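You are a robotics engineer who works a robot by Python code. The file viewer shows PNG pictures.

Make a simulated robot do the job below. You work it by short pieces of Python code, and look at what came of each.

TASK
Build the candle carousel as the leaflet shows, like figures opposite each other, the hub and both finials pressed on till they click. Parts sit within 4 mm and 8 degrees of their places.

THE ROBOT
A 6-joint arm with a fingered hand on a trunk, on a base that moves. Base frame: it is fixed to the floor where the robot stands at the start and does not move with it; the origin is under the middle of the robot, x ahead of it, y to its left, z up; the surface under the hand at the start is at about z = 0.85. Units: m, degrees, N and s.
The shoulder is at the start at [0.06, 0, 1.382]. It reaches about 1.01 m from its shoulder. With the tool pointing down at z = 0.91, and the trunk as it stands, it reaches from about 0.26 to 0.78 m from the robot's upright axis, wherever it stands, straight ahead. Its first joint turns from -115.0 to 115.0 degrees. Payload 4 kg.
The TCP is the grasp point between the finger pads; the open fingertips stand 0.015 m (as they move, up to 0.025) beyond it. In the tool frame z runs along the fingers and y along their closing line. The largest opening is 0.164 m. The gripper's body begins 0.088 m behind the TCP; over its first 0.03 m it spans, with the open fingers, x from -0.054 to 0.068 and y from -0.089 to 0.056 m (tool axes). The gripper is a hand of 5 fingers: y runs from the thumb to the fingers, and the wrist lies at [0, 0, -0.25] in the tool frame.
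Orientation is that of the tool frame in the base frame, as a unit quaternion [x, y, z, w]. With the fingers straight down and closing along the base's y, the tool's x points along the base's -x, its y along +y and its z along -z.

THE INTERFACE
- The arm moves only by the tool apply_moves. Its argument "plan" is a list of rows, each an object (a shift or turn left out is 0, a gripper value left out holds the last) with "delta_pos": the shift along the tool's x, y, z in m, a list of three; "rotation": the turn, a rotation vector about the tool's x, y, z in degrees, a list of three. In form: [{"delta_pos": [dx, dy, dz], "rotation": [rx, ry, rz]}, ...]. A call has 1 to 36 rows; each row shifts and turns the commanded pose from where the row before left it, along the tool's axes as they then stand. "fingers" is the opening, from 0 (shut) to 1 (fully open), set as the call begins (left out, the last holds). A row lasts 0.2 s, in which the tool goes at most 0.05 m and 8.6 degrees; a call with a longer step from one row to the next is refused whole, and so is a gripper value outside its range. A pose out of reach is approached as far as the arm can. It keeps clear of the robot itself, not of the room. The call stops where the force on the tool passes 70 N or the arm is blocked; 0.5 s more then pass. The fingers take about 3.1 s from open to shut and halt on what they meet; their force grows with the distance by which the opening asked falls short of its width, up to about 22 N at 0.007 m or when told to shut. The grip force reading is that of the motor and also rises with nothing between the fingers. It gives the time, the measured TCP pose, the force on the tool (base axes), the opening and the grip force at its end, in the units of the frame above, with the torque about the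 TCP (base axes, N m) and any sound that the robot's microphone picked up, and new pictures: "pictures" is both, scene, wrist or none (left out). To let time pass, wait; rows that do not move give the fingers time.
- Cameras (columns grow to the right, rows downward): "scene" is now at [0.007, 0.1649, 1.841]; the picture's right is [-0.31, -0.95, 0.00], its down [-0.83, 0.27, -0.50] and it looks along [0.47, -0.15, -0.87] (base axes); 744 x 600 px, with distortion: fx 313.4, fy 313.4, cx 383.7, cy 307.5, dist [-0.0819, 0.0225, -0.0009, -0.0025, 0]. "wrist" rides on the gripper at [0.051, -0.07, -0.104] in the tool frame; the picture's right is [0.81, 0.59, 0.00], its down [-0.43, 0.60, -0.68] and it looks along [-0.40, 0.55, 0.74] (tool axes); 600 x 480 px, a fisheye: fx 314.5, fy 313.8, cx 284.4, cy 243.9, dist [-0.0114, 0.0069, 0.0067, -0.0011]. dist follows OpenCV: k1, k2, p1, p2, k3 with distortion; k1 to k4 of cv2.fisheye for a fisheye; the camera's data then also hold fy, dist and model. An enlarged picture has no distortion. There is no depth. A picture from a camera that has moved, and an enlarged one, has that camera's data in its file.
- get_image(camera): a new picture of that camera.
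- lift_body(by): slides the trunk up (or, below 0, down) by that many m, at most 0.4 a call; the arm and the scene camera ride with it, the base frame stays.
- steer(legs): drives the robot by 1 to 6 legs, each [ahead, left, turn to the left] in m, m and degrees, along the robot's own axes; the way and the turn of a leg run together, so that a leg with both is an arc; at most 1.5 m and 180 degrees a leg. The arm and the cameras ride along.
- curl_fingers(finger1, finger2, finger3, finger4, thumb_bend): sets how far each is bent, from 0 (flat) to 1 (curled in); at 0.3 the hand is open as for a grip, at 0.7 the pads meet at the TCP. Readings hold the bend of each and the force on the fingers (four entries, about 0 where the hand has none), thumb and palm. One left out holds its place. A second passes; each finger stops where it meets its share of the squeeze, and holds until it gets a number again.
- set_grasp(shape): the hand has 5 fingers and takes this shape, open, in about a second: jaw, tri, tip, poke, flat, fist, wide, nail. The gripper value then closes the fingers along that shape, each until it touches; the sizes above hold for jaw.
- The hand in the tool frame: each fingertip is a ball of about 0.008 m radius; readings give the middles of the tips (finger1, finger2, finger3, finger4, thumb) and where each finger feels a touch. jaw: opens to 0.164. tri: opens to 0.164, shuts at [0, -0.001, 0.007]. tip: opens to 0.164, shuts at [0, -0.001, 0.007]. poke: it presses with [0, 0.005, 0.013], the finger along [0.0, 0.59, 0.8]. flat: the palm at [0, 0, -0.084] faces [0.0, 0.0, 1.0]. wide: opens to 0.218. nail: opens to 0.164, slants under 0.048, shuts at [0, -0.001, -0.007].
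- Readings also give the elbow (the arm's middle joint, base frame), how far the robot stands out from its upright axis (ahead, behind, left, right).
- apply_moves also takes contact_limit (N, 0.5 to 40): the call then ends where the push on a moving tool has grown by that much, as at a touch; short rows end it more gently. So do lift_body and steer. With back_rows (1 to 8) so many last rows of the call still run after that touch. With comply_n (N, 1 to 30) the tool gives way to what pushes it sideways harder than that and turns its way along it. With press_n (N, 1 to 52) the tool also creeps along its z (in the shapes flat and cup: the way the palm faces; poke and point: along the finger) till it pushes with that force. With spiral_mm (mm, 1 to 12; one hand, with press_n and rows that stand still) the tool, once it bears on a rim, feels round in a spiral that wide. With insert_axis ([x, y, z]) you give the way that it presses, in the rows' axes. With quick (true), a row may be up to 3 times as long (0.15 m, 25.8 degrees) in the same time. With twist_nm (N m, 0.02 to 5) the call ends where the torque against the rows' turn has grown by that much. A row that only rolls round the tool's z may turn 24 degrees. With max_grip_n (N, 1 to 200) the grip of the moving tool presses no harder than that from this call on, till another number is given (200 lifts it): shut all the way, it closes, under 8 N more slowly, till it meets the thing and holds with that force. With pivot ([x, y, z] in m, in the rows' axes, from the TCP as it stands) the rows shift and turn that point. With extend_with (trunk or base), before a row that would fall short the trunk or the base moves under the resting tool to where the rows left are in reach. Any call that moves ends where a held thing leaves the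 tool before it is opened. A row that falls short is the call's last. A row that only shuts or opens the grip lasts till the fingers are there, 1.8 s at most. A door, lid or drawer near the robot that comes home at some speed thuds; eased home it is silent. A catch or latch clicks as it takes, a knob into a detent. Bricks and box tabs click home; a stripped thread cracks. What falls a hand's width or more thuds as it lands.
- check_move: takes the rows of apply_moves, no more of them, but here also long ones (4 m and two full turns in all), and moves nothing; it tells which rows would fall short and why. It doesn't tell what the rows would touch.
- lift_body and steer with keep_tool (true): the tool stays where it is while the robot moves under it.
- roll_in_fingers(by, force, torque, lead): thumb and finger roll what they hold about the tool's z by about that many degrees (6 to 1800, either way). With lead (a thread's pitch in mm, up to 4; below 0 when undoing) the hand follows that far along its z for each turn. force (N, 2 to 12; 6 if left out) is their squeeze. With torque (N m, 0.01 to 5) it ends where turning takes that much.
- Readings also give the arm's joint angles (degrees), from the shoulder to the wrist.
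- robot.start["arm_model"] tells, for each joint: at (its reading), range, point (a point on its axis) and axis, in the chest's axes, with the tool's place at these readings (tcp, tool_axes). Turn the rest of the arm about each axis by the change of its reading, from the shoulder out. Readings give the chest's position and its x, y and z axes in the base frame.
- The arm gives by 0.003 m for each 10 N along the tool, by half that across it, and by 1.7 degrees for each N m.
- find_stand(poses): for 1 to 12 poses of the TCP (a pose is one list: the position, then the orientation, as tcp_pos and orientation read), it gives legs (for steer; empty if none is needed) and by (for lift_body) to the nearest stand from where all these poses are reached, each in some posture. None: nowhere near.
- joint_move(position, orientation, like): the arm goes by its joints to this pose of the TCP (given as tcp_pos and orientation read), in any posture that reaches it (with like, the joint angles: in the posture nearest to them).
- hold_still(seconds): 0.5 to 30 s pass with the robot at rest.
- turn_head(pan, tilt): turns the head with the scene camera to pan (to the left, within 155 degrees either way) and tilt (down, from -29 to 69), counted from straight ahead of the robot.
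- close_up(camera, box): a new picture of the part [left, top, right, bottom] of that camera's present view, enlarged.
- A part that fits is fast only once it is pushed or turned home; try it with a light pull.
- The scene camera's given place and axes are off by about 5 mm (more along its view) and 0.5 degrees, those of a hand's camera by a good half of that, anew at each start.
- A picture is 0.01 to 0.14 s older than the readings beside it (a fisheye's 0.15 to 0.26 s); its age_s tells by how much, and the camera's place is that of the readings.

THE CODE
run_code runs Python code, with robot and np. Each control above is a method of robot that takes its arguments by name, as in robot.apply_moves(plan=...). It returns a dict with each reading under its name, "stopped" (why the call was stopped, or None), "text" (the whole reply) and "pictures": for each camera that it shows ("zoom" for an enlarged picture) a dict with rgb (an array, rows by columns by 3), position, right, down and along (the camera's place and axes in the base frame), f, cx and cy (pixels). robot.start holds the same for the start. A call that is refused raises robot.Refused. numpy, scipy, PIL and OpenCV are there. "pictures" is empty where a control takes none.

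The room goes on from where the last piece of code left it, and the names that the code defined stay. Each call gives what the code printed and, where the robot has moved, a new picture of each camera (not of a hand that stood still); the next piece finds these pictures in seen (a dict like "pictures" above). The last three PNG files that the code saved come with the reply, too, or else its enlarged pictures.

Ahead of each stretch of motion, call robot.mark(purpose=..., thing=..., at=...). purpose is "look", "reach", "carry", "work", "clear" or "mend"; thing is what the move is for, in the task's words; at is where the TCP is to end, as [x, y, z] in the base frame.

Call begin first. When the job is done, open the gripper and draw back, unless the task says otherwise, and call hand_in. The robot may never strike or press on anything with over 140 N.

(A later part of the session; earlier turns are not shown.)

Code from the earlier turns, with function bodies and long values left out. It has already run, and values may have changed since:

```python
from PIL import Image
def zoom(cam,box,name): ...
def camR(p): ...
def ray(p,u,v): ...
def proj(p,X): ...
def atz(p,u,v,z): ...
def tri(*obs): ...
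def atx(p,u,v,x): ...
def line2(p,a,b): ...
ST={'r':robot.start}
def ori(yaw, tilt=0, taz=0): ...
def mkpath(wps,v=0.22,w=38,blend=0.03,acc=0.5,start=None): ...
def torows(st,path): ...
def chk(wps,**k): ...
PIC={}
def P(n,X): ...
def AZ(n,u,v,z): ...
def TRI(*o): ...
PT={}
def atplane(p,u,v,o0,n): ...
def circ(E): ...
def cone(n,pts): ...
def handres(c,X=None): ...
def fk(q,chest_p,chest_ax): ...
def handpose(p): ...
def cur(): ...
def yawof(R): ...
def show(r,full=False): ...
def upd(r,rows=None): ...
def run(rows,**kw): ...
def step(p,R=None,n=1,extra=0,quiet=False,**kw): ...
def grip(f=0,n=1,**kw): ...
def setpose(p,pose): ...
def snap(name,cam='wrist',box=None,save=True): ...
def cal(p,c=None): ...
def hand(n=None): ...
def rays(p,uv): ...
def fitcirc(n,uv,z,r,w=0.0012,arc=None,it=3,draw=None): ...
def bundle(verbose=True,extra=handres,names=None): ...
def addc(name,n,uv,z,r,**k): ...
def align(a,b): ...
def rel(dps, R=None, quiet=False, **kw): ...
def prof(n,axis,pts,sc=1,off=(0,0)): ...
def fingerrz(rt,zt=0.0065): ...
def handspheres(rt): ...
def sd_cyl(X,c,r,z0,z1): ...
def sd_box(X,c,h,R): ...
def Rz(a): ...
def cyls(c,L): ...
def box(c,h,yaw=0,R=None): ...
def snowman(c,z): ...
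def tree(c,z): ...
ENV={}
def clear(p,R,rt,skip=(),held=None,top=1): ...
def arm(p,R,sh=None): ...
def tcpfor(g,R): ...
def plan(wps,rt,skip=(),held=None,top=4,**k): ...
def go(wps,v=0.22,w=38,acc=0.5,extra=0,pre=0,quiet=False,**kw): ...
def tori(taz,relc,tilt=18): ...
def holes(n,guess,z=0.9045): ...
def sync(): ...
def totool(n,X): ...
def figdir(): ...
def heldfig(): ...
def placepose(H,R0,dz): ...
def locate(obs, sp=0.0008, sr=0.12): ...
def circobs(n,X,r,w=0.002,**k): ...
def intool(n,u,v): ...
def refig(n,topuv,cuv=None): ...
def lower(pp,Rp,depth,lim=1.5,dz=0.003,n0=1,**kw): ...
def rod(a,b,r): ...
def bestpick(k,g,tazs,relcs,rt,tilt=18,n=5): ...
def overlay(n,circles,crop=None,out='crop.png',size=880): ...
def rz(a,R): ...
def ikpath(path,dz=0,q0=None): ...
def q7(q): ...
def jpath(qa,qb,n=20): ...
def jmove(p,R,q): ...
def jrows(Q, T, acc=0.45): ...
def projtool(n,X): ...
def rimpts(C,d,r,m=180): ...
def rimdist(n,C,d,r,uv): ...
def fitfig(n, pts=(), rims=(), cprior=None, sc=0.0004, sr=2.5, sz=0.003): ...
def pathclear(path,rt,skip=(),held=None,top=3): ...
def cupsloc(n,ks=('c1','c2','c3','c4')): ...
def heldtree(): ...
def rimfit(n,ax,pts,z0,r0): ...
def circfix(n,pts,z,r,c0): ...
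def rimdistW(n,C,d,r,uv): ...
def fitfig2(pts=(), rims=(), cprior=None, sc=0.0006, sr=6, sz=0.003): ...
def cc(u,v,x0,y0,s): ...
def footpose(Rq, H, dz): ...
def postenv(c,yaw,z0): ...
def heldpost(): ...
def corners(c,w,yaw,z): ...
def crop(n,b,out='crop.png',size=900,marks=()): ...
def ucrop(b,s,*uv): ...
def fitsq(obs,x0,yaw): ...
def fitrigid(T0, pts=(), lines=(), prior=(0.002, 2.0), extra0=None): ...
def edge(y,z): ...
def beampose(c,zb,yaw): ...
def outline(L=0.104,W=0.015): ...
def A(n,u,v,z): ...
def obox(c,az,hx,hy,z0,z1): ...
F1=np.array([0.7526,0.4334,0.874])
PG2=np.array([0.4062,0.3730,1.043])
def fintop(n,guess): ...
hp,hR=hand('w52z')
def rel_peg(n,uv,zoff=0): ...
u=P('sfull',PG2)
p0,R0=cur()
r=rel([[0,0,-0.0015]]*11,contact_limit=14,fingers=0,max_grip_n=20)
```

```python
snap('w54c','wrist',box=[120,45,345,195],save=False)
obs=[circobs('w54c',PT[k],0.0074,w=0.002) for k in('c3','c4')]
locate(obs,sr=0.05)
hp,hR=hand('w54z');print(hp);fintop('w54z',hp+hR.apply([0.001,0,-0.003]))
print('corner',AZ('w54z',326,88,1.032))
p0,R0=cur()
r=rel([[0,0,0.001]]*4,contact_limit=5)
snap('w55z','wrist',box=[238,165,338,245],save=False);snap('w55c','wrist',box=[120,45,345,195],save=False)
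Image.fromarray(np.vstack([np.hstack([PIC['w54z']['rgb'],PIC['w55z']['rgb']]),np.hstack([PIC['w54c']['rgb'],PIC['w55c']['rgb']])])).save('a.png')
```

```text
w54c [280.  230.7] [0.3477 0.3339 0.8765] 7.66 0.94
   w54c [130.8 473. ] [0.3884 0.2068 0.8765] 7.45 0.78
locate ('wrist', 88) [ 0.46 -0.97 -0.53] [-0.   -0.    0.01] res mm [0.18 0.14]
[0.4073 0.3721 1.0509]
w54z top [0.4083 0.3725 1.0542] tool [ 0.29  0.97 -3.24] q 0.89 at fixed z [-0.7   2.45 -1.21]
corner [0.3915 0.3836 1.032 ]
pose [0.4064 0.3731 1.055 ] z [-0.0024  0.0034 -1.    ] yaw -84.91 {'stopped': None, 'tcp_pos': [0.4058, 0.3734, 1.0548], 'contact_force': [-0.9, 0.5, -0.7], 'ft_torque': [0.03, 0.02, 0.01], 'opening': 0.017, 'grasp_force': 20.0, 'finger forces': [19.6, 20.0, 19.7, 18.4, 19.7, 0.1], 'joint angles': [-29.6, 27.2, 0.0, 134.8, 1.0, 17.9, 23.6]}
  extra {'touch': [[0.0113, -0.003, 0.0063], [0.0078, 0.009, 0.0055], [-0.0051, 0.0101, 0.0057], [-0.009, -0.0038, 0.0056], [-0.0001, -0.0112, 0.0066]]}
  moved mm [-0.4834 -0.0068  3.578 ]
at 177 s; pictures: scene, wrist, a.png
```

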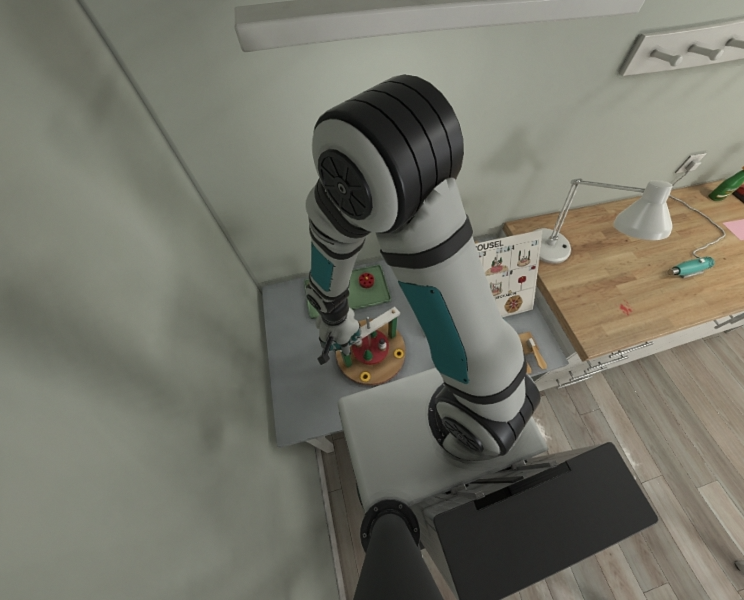

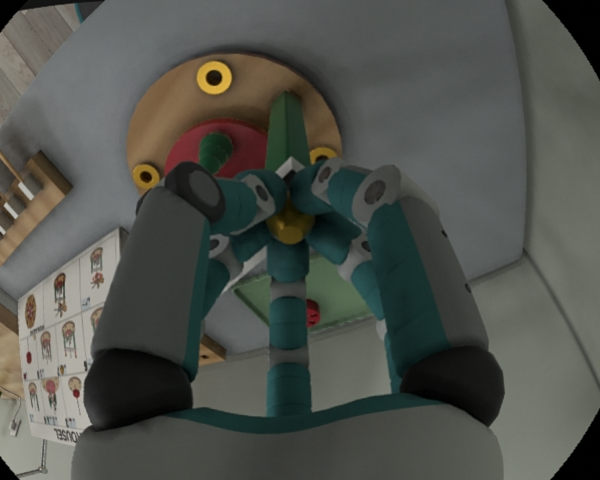

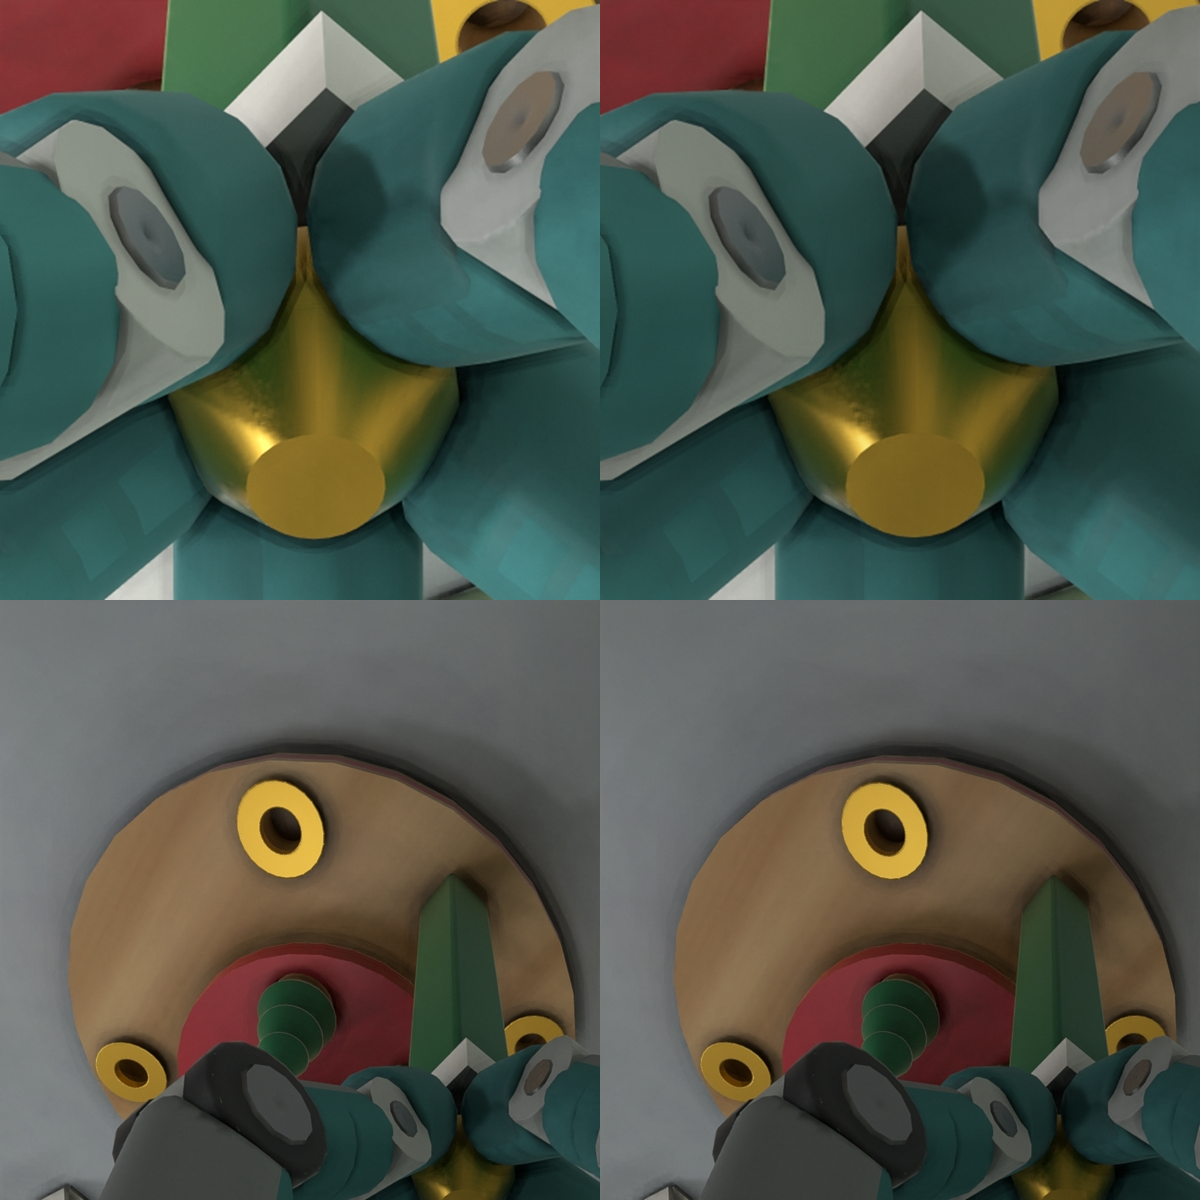

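```python
r=rel([[0,0,-0.0015]]*5,contact_limit=4)
robot.mark(purpose='clear',thing='finial',at=[0.41,0.385,1.125])
r=upd(robot.set_grasp(shape='tri'));show(r);print(r['fingertips'])
ENV['finA']=cyls((0.407,0.373),[(0.0115,1.032,1.054)]) if True else None
p0,R0=cur()
RT=np.array([0.113,0.09,0.09,0.113,0.09])
wps=[(p0+[0.002,0.01,0.075],R0,0.15),(np.r_[0.6,0.42,1.10],ori(-100)),(np.r_[F1[:2]-[0.002,0],0.97],ori(-108)),(np.r_[F1[:2]-[0.002,0],0.903],ori(-108),0.12)]
plan(wps,RT,top=6);plan(wps,np.array([0.105,0.06,0.06,0.105,0.06]),top=6)
snap('s56','scene',box=[328,302,404,366])
```

```text
pose [0.4055 0.3724 1.0506] z [-0.0032  0.003  -1.    ] yaw -84.86 {'stopped': "stopped in row 5: the force on the tool changed by as much as was asked; the commanded pose now lies on the row's line, as far along as the tool got", 'tcp_pos': [0.4056, 0.3727, 1.0512], 'contact_force': [0.5, 0.3, 0.4], 'ft_torque': [0.08, -0.01, 0.02], 'opening': 0.017, 'grasp_force': 20.5, 'finger forces': [20.0, 20.3, 19.7, 18.2, 19.4, 0.0], 'joint angles': [-29.5, 27.8, 0.0, 134.6, 1.0, 17.5, 23.3]}
  extra {'touch': [[0.0113, -0.0024, 0.0062], [0.0069, 0.0092, 0.0062], [-0.006, 0.0085, 0.0063], [-0.0089, -0.0028, 0.0058], [0.0006, -0.0101, 0.0058]], 'stopped in row 5': "the force on the tool changed by as much as was asked; the commanded pose now lies on the row's line, as far along as the tool got"}
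  moved mm [-0.8637 -0.6685 -4.3931]
pose [0.4073 0.3726 1.0493] z [-0.0031 -0.     -1.    ] yaw -84.97 {'stopped': None, 'tcp_pos': [0.4078, 0.3724, 1.0492], 'contact_force': [-0.7, -0.3, -0.3], 'ft_torque': [-0.01, 0.02, -0.04], 'opening': 0.1556, 'grasp_force': 0.1, 'finger forces': [0.1, 0.0, 0.0, 0.0, 0.1, 0.1], 'joint angles': [-29.7, 27.9, 0.0, 134.6, 0.5, 17.6, 24.1]}
  extra {'heard': 'pop'}
[[0.1076, -0.0355, -0.0058], [0.0471, 0.065, 0.0102], [-0.047, 0.0659, 0.0101], [-0.1108, -0.0361, -0.0075], [-0.0001, -0.0845, 0.0088]]
clearance [(-17.1, 'wall', 1, 16), (11.4, 'shaft', 3, 5), (21.7, 'trayrim3', 4, 18), (28.6, 'trayrim0', 2, 18), (33.5, 'table', 1, 18), (34.9, 'beam', 3, 0)]
18 rows; every row is in reach
clearance [(-3.4, 'wall', 1, 16), (9.3, 'shaft', 3, 5), (21.0, 'beam', 2, 0), (21.5, 'trayrim3', 4, 18), (21.6, 'trayrim0', 2, 18), (33.5, 'table', 1, 18)]
18 rows; every row is in reach
at 180 s; pictures: scene, wrist, s56.png
```

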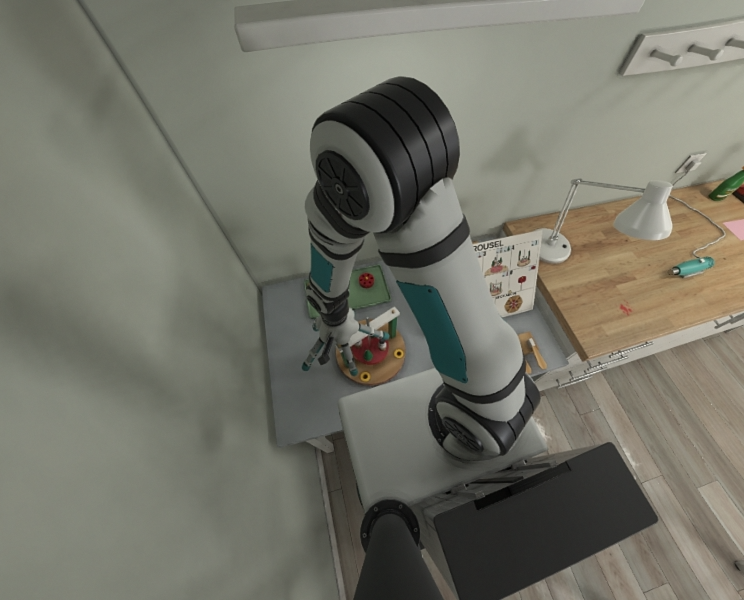

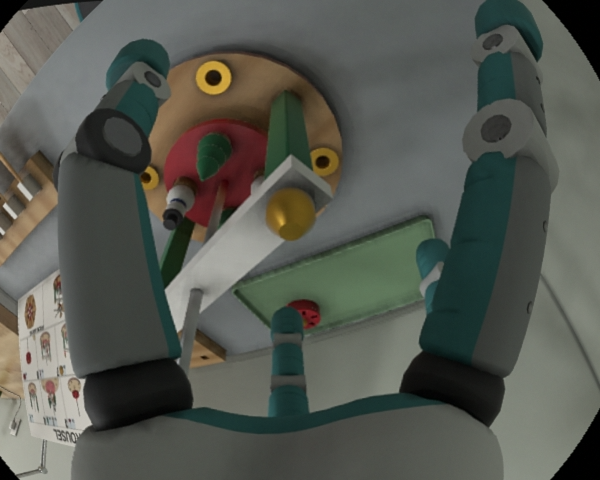

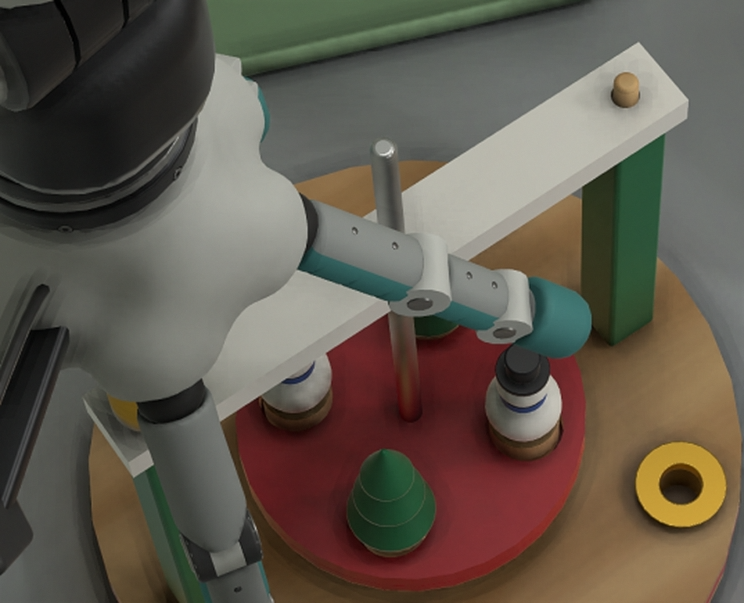

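```python
print(ST['r']['text'][-400:])
snap('w56c','wrist',box=[120,45,345,195],save=False)
obs=[circobs('w56c',PT[k],0.0074,w=0.002) for k in('c3','c2')]
locate(obs,sr=0.05)
snap('w56z','wrist',box=[238,155,338,245])
hp,hR=hand('w56z');print(hp);fintop('w56z',hp+hR.apply([0.001,0,-0.003]))
u=P('sfull',PG2);snap('s56z','scene',box=[u[0]-8,u[1]-7,u[0]+10,u[1]+8])
```

```text
.0845, 0.0088]]
joint angles: [-29.7, 27.9, 0.0, 134.6, 0.5, 17.6, 24.1]
elbow: [0.2655, 0.2899, 1.6771]
trunk travel left (down, up): [-0.91, 0.08]
robot x, y, heading: [0.0331, 0.1925, -0.1]
stands out: [0.455, 0.325, 0.308, 0.308]
chest position: [0.0342, 0.1958, 1.3804]
chest axes: [[1.0, -0.0019, -0.0013], [0.0018, 1.0, -0.0017], [0.0013, 0.0017, 1.0]]
head pan, tilt: [-17.8, 60.1]
heard: pop
   w56c [282.5 232.4] [0.3487 0.3339 0.8765] 7.62 0.96
   w56c [532.7 449.6] [0.4756 0.3744 0.8754] 7.42 0.9
locate ('wrist', 91) [-0.55 -0.61  0.39] [-0.01  0.01  0.02] res mm [0.23 0.18]
[0.4068 0.372  1.0497]
w56z top [0.4059 0.3735 1.053 ] tool [ 1.64 -0.77 -3.3 ] q 1.0 at fixed z [ 0.65  0.72 -1.2 ]
at 180 s; pictures: w56z.png, s56z.png
```

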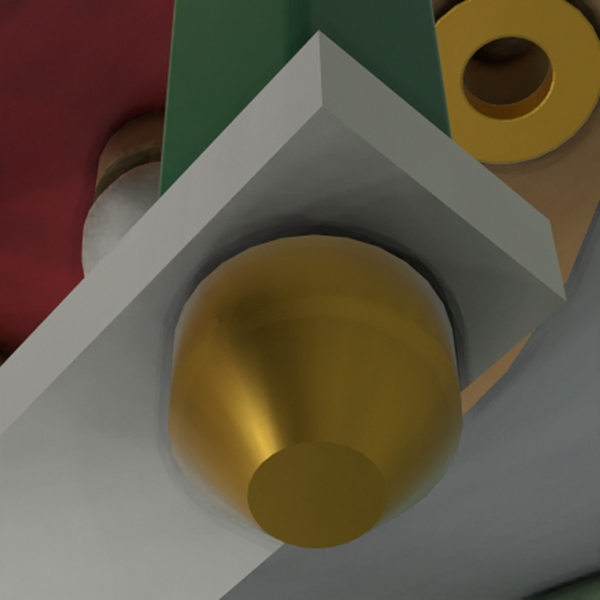

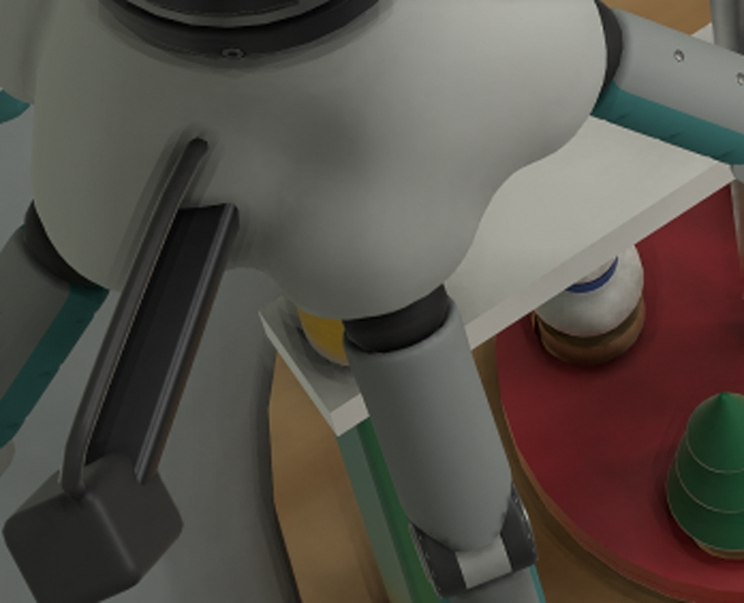

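```python
robot.mark(purpose='mend',thing='finial',at=[0.4062,0.3733,1.0515])
sync();p0,R0=cur()
r=step([0.4062,0.3733,1.0515],R0,n=2,extra=2,fingers=0,max_grip_n=10);print(r['fingertips'])
snap('w57z','wrist',box=[238,155,338,245])
```

```text
pose [0.4059 0.3734 1.0518] z [-0.0031  0.0006 -1.    ] yaw -84.93 {'stopped': None, 'tcp_pos': [0.4052, 0.3733, 1.0523], 'contact_force': [-0.2, -0.1, 0.9], 'ft_torque': [0.01, 0.0, 0.04], 'opening': 0.1377, 'grasp_force': 0.1, 'finger forces': [0.1, 0.0, 0.0, 0.0, 0.0, 0.0], 'joint angles': [-29.9, 27.5, 0.0, 134.7, 0.7, 17.8, 24.1]}
  extra {'mean force': [-0.06, -0.15, -0.13]}
  err mm [-0.3267  0.059   0.3269]
[[0.1123, -0.0376, -0.0121], [0.0434, 0.0604, 0.0068], [-0.043, 0.0597, 0.0059], [-0.113, -0.037, -0.0122], [-0.0003, -0.0767, 0.0065]]
at 181 s; pictures: scene, wrist, w57z.png
```

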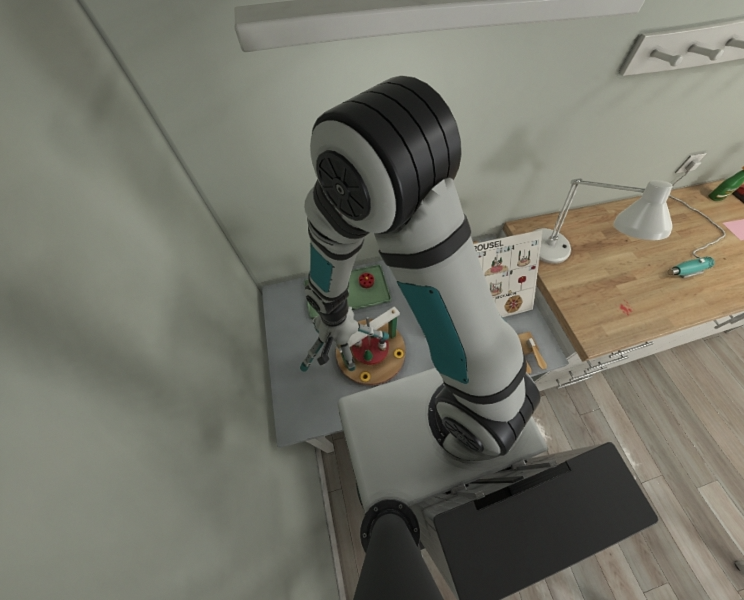

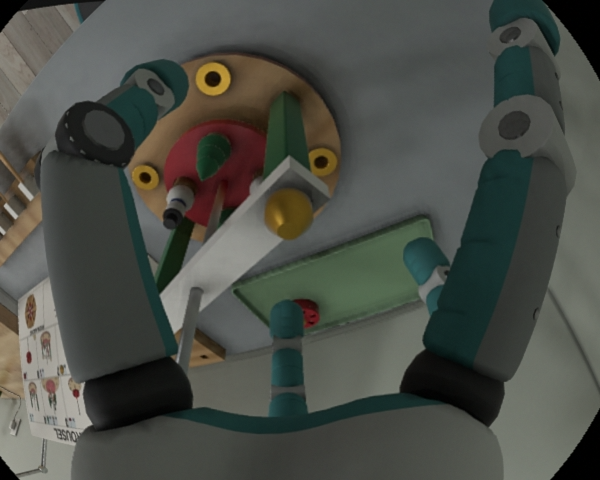

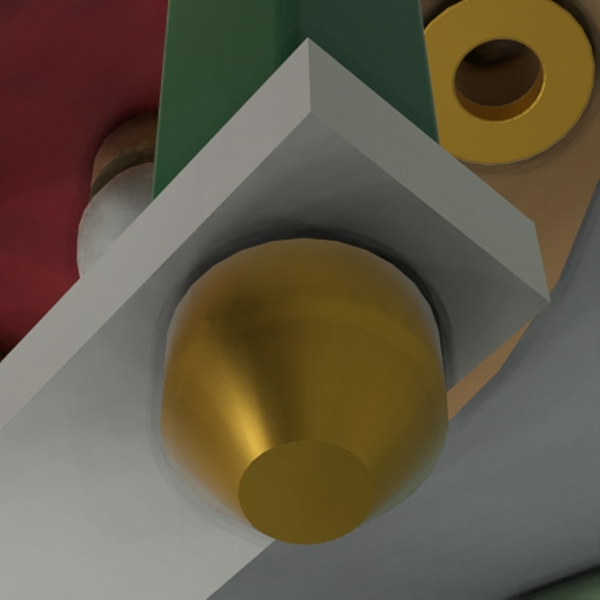

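```python
r=grip(0,n=1,max_grip_n=10)
if r['opening']>0.024: r=grip(0,n=1)
snap('w57z','wrist',box=[238,155,338,245])
```

```text
pose [0.4056 0.3734 1.0521] z [-0.003   0.0011 -1.    ] yaw -84.92 {'stopped': None, 'tcp_pos': [0.4052, 0.3733, 1.0523], 'contact_force': [-0.4, -0.2, -0.9], 'ft_torque': [0.01, 0.02, 0.01], 'opening': 0.05, 'grasp_force': 0.0, 'finger forces': [0.0, 0.0, 0.0, 0.1, 0.1, 0.0], 'joint angles': [-29.9, 27.5, 0.0, 134.7, 0.7, 17.8, 24.1]}
  extra {'mean force': [0.27, -0.19, 0.17]}
  tips [[0.1123, -0.0376, -0.0121], [0.0185, 0.0255, 0.0074], [-0.017, 0.025, 0.0076], [-0.113, -0.037, -0.0122], [0.0004, -0.0359, 0.0068]]
pose [0.4055 0.3734 1.0522] z [-0.0029  0.0013 -1.    ] yaw -84.91 {'stopped': None, 'tcp_pos': [0.4052, 0.3733, 1.0523], 'contact_force': [0.9, 0.4, 0.6], 'ft_torque': [0.04, -0.01, 0.01], 'opening': 0.0213, 'grasp_force': 0.2, 'finger forces': [0.0, 0.1, 0.0, 0.0, 0.1, 0.1], 'joint angles': [-29.9, 27.5, 0.0, 134.7, 0.7, 17.8, 24.1]}
  extra {'mean force': [0.12, -0.08, -0.11]}
  tips [[0.1123, -0.0376, -0.0121], [0.0106, 0.0134, 0.007], [-0.0111, 0.0148, 0.0075], [-0.113, -0.037, -0.0122], [-0.0004, -0.0213, 0.0068]]
at 185 s; pictures: scene, wrist, w57z.png
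```

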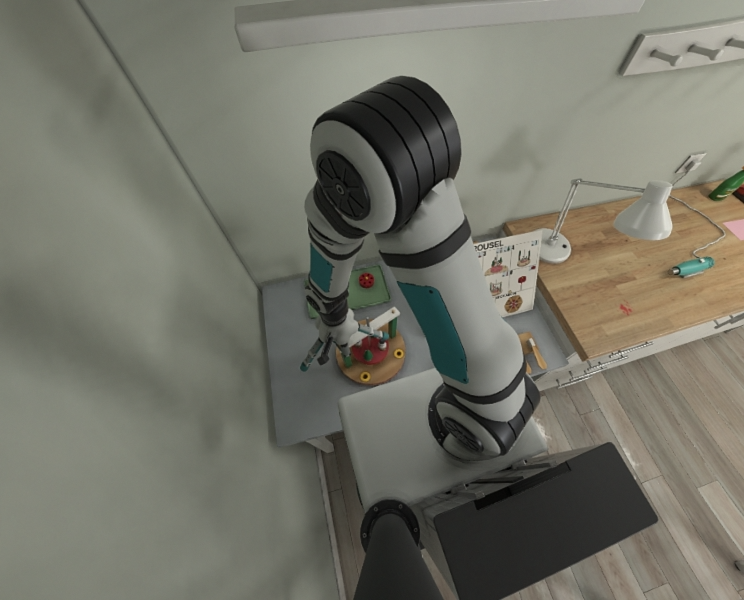

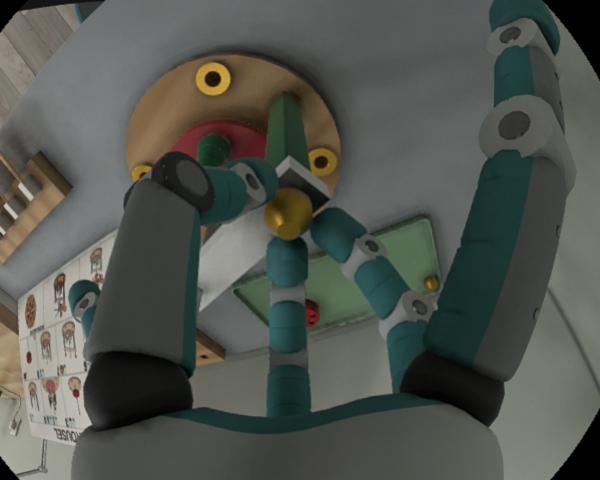

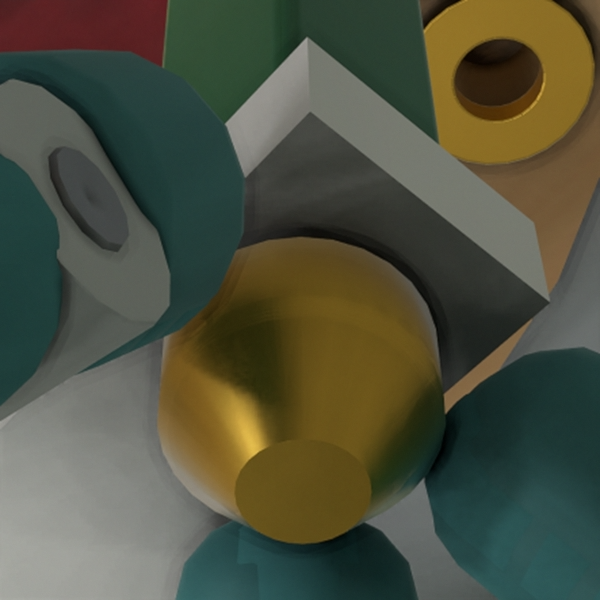

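```python
r=grip(0,n=1)
snap('w57z','wrist',box=[238,155,338,245],save=False)
if r['grasp_force']>6:
    r=rel([[0,0,0.0012]]*4,contact_limit=5)
snap('w58z','wrist',box=[238,155,338,245],save=False)
Image.fromarray(np.hstack([PIC['w57z']['rgb'],PIC['w58z']['rgb']])).save('a.png')
```

```text
pose [0.4054 0.3735 1.0524] z [-0.0028  0.0014 -1.    ] yaw -84.91 {'stopped': None, 'tcp_pos': [0.4052, 0.3733, 1.0523], 'contact_force': [-0.8, -0.2, 2.1], 'ft_torque': [0.01, -0.04, -0.02], 'opening': 0.0177, 'grasp_force': 7.4, 'finger forces': [0.1, 4.8, 3.8, 0.0, 7.3, 0.0], 'joint angles': [-29.9, 27.5, 0.0, 134.7, 0.7, 17.8, 24.1]}
  extra {'mean force': [0.26, -0.23, 0.52], 'touch': [None, [0.0058, 0.0067, 0.0075], [-0.0046, 0.0057, 0.0063], None, [0.0016, -0.0133, 0.007]]}
  tips [[0.1059, -0.0348, -0.0063], [0.0092, 0.0116, 0.0077], [-0.0095, 0.0114, 0.0058], [-0.1051, -0.0341, -0.0045], [-0.0001, -0.0177, 0.0061]]
pose [0.4052 0.3736 1.0572] z [-0.0021  0.0016 -1.    ] yaw -84.92 {'stopped': None, 'tcp_pos': [0.4047, 0.374, 1.0572], 'contact_force': [-0.7, 0.2, -0.6], 'ft_torque': [-0.01, 0.0, -0.02], 'opening': 0.0174, 'grasp_force': 10.2, 'finger forces': [0.0, 5.6, 4.9, 0.0, 9.0, 0.0], 'joint angles': [-29.8, 26.8, 0.0, 134.8, 0.6, 18.4, 24.0]}
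  extra {'touch': [None, [0.006, 0.0063, 0.0068], [-0.005, 0.0067, 0.0069], None, [-0.0008, -0.0131, 0.0074]]}
  moved mm [-0.1581  0.1217  4.8044]
at 187 s; pictures: scene, wrist, a.png
```

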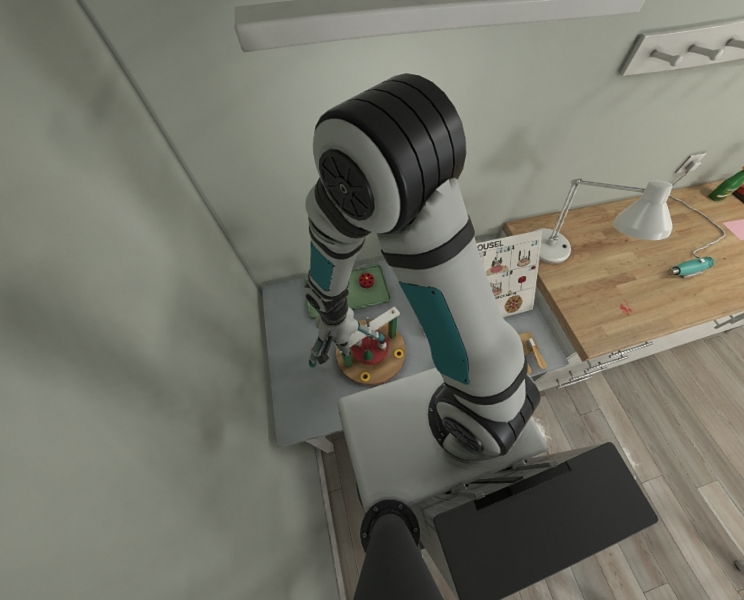

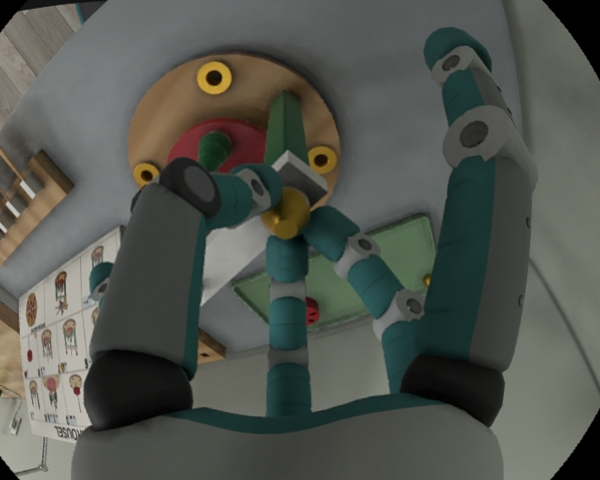

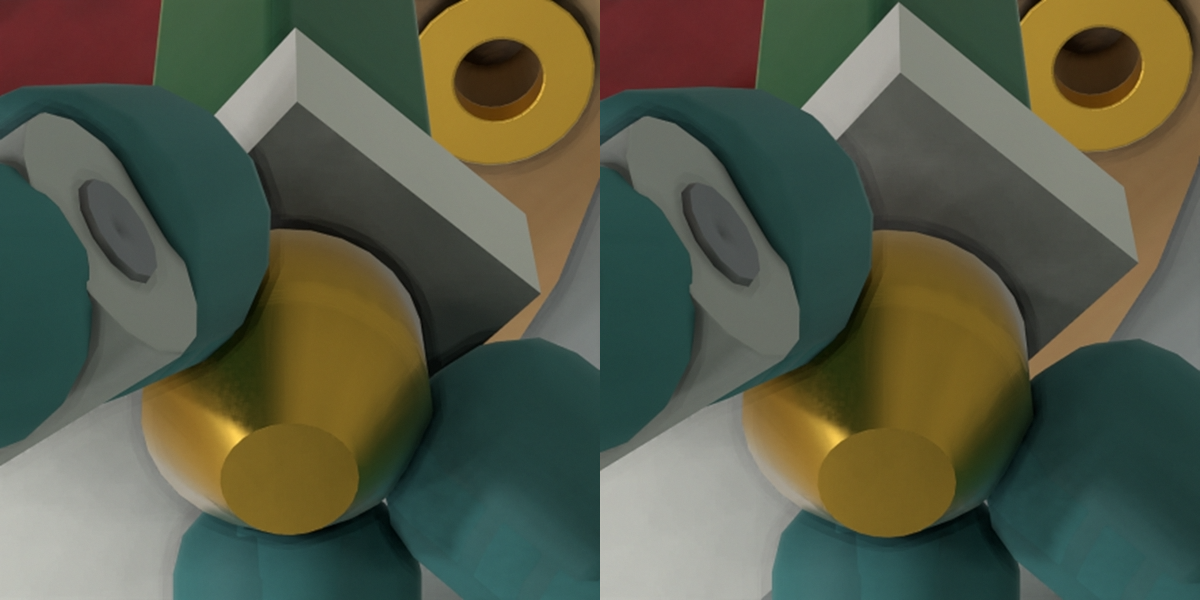

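```python
r=rel([[0,0,0.004],[0,0,0.006],[0,0,0.006],[0,0,0.005]])
snap('w59z','wrist',box=[238,135,338,245])
snap('w59c','wrist',box=[120,45,345,195],save=False)
obs=[circobs('w59c',PT[k],0.0074,w=0.002) for k in('c3','c2')]
locate(obs,sr=0.05)
hp,hR=hand('w59z');print(hp);fintop('w59z',hp+hR.apply([0.0,-0.002,-0.002]))
```

```text
pose [0.405  0.3739 1.0781] z [-0.0022  0.0018 -1.    ] yaw -84.93 {'stopped': None, 'tcp_pos': [0.4043, 0.3745, 1.0775], 'contact_force': [0.5, -0.4, -0.2], 'ft_torque': [0.0, 0.0, -0.02], 'opening': 0.0176, 'grasp_force': 10.0, 'finger forces': [0.1, 6.0, 5.0, 0.0, 9.6, 0.1], 'joint angles': [-29.9, 23.1, 0.0, 135.4, 0.6, 21.4, 24.2]}
  extra {'touch': [None, [0.0073, 0.0067, 0.007], [-0.0053, 0.0072, 0.006], None, [0.0005, -0.0128, 0.0073]]}
  moved mm [-0.2089  0.2815 20.9023]
   w59c [292.5 220.6] [0.3473 0.3333 0.8765] 7.65 0.88
   w59c [524.  425.1] [0.4743 0.3739 0.8754] 7.43 0.76
locate ('wrist', 98) [ 0.72 -0.19  0.23] [-0.01 -0.01  0.02] res mm [0.15 0.12]
[0.4058 0.3737 1.0783]
w59z top [0.402  0.3749 1.0828] tool [ 1.56 -3.66 -4.48] q 0.93 at fixed z [-0.01 -1.4  -1.2 ]
at 188 s; pictures: scene, wrist, w59z.png
```

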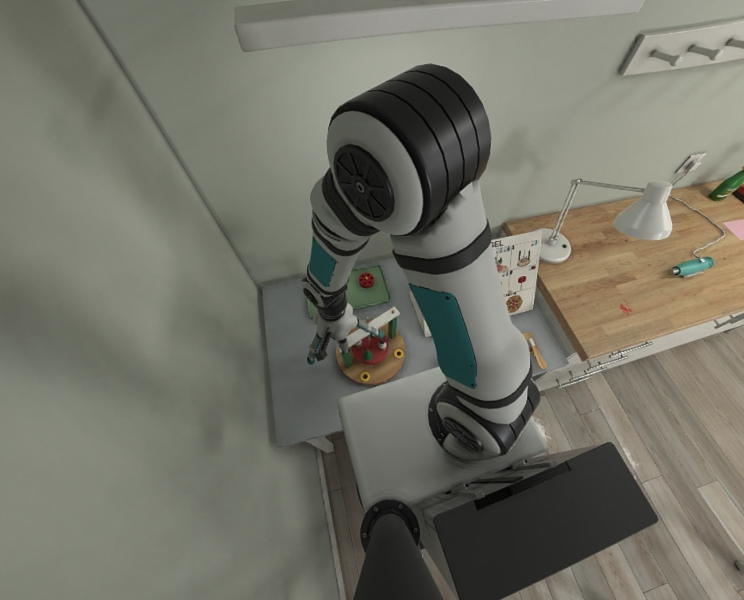

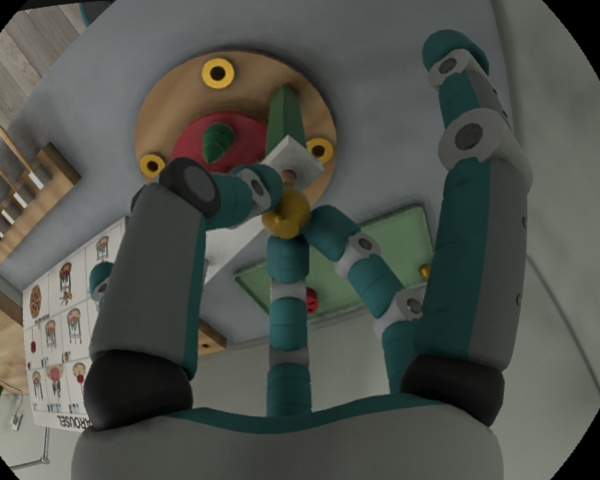

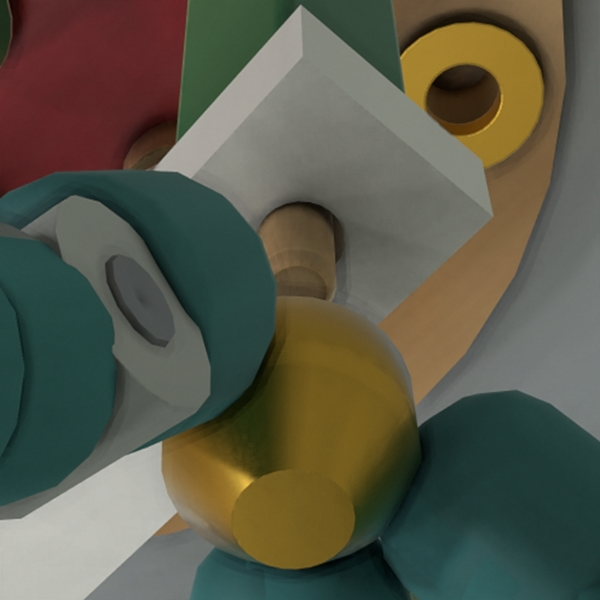

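```python
FPROF=[(0,0.00505),(0.0095,0.0112),(0.012,0.0116),(0.0155,0.0114),(0.018,0.0104),(0.020,0.009)]
def finover(n,top,ax,extra=(),out='a.png',size=800):
    overlay(n,[(top+ax*d,r_,(255,0,0) if i==0 else (0,255,255),ax) for i,(d,r_) in enumerate(FPROF)]+list(extra),out=out,size=size)
snap('w59p','wrist',box=[264,160,314,205],save=False)
top=hp+hR.apply([0.0005,-0.0021,-0.0022]);ax=hR.apply([0,0,1])
pg=AZ('w59z',301,292,1.043);print(pg,totool('w59z',pg)*1000)
finover('w59z',top,ax,extra=[(pg,0.003,(0,0,255)),(pg-[0,0,0.003],0.0037,(0,0,255)),(pg-[0,0,0.011],0.0037,(0,0,255))])
overlay('w59p',[(pg,0.003,(0,0,255)),(pg-[0,0,0.003],0.0037,(0,0,255)),(pg-[0,0,0.011],0.0037,(0,0,255))],out='b.png',size=700)
pg0=np.array([0.4068,0.3732,1.043])
overlay('w51p',[(pg0,0.003,(0,0,255)),(pg0-[0,0,0.003],0.0037,(0,0,255)),(pg0-[0,0,0.011],0.0037,(0,0,255))],out='c.png',size=700)
```

```text
[0.4058 0.3741 1.043 ] [ 0.3192  0.1632 35.3239]
at 188 s; pictures: a.png, b.png, c.png
```

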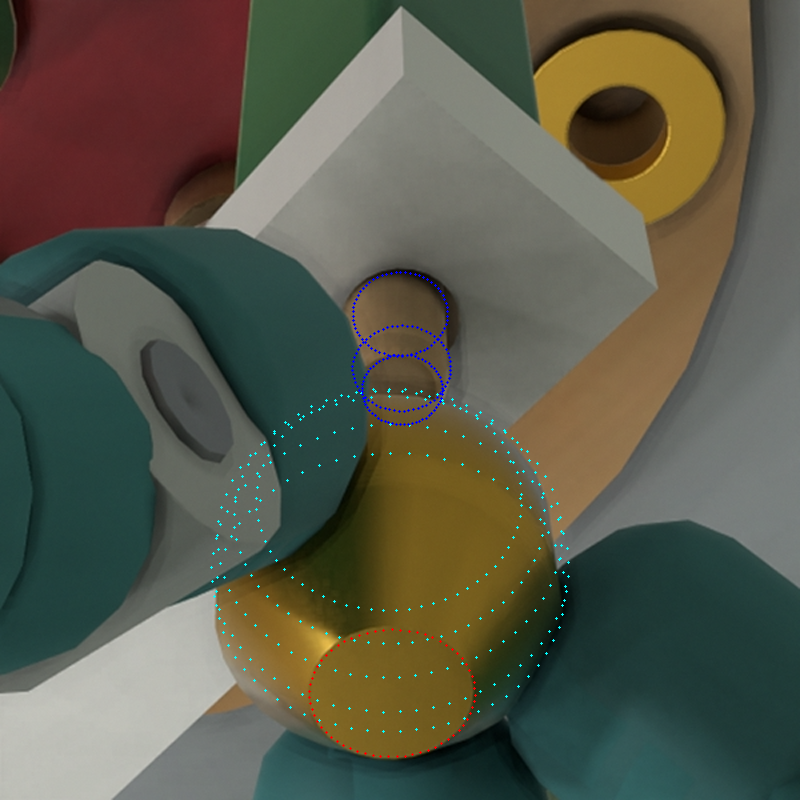

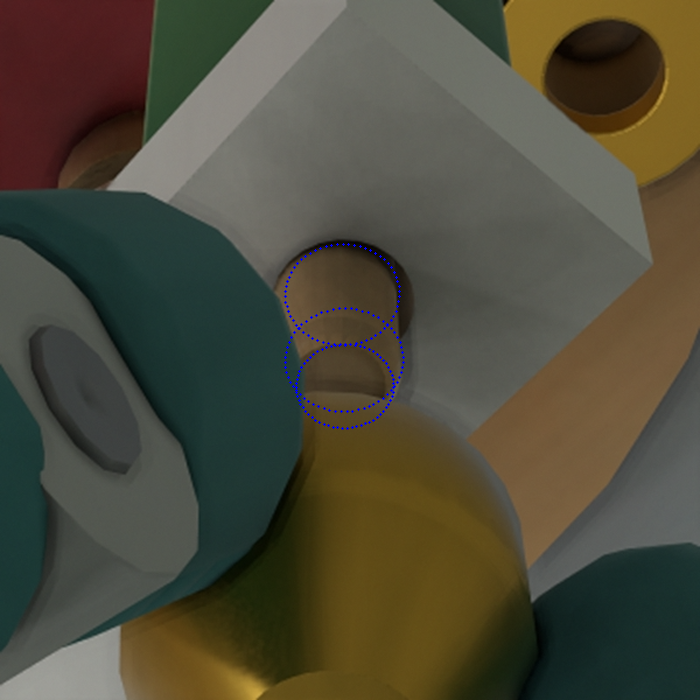

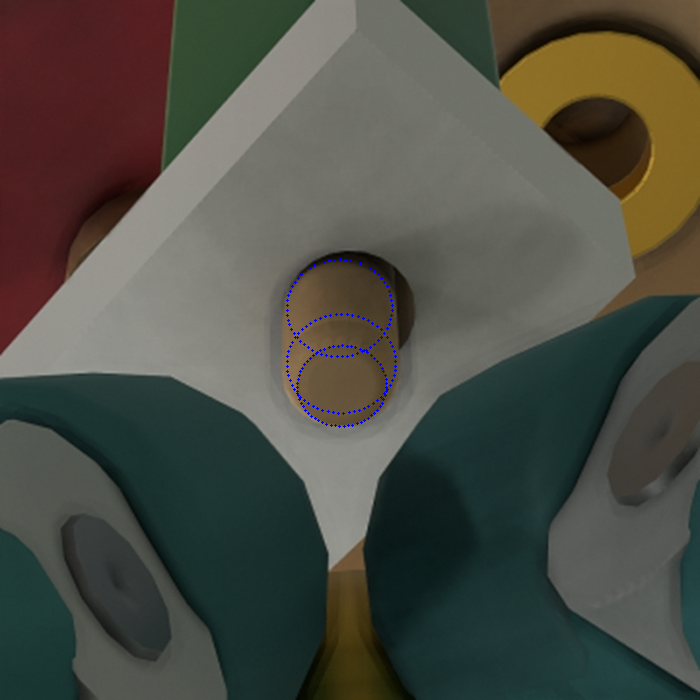

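```python
robot.mark(purpose='work',thing='finial',at=[0.4078,0.3735,1.0505])
sync();p0,R0=cur()
d=R0.apply([-0.0004,0.0020,0]);d[2]=0
rows=[d/2+[0,0,-0.005],d/2+[0,0,-0.005],[0,0,-0.005]]+[[0,0,-0.002]]*10
r=rel(rows,contact_limit=14,fingers=0,max_grip_n=18)
snap('w60z','wrist',box=[238,155,338,245])
```

```text
pose [0.4073 0.3741 1.0493] z [-0.0016  0.0023 -1.    ] yaw -84.91 {'stopped': "stopped in row 13: the force on the tool changed by as much as was asked; the commanded pose now lies on the row's line, as far along as the tool got", 'tcp_pos': [0.4077, 0.3739, 1.049], 'contact_force': [-0.2, -0.6, 4.0], 'ft_torque': [0.04, -0.02, -0.01], 'opening': 0.0194, 'grasp_force': 18.2, 'finger forces': [0.1, 12.3, 10.0, 0.0, 19.2, 0.0], 'joint angles': [-29.7, 28.2, 0.0, 134.2, 0.7, 17.6, 23.9]}
  extra {'touch': [None, [0.0069, 0.0067, 0.0055], [-0.0045, 0.0072, 0.0061], None, [0.0011, -0.0126, 0.0052]], 'heard': 'snap', 'stopped in row 13': "the force on the tool changed by as much as was asked; the commanded pose now lies on the row's line, as far along as the tool got"}
  moved mm [  1.58     0.4477 -29.0224]
at 191 s; pictures: scene, wrist, w60z.png
```

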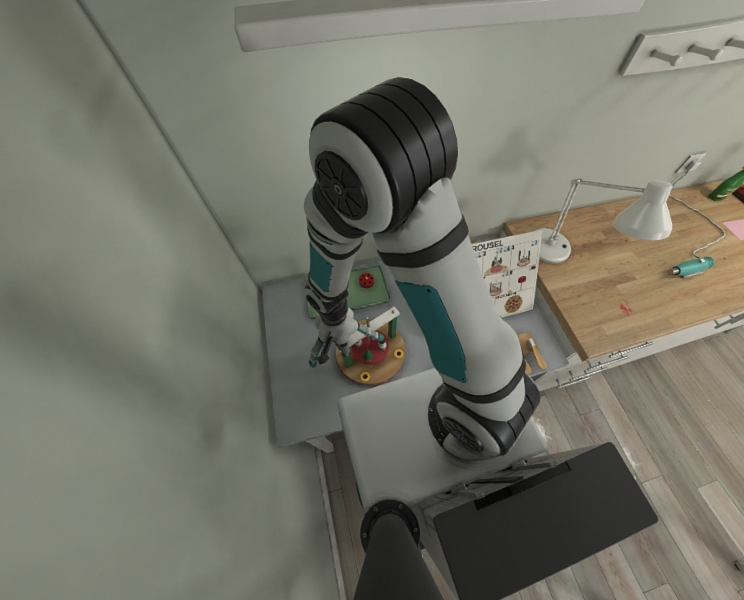

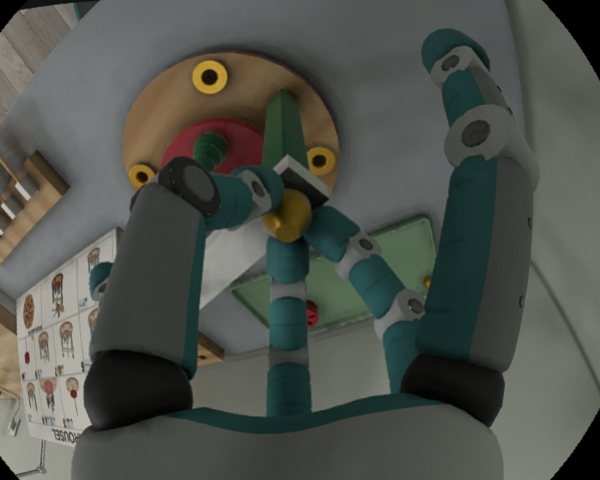

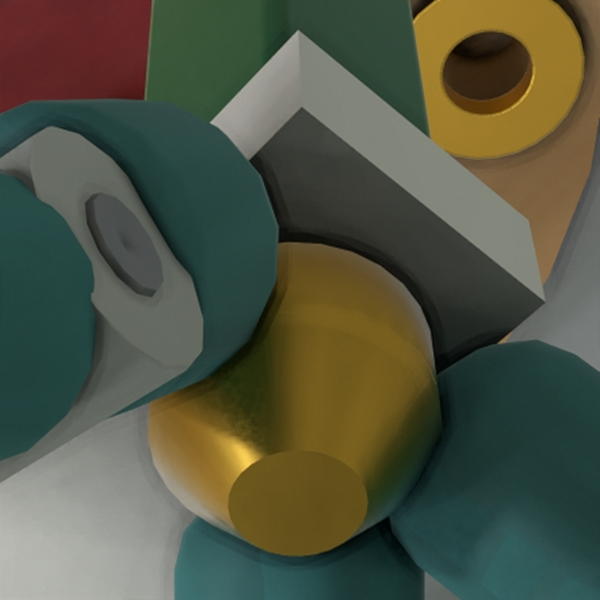

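```python
r=rel([[0,0,0.001]]*4,contact_limit=7,fingers=0,max_grip_n=7)
snap('w61z','wrist',box=[238,155,338,245],save=False)
Image.fromarray(np.hstack([PIC['w60z']['rgb'],PIC['w61z']['rgb']])).save('a.png')
```

```text
pose [0.4074 0.3743 1.0529] z [-0.0018  0.0024 -1.    ] yaw -84.93 {'stopped': None, 'tcp_pos': [0.4067, 0.3743, 1.0527], 'contact_force': [0.1, -0.3, -1.0], 'ft_torque': [-0.02, -0.02, -0.01], 'opening': 0.0176, 'grasp_force': 7.1, 'finger forces': [0.0, 5.2, 3.0, 0.0, 7.5, 0.0], 'joint angles': [-29.7, 27.7, 0.0, 134.4, 0.6, 17.9, 24.0]}
  extra {'touch': [None, [0.0068, 0.0076, 0.0077], [-0.0055, 0.0062, 0.0063], None, [0.0012, -0.0128, 0.0059]]}
  moved mm [0.0418 0.1278 3.5757]
at 193 s; pictures: scene, wrist, a.png
```

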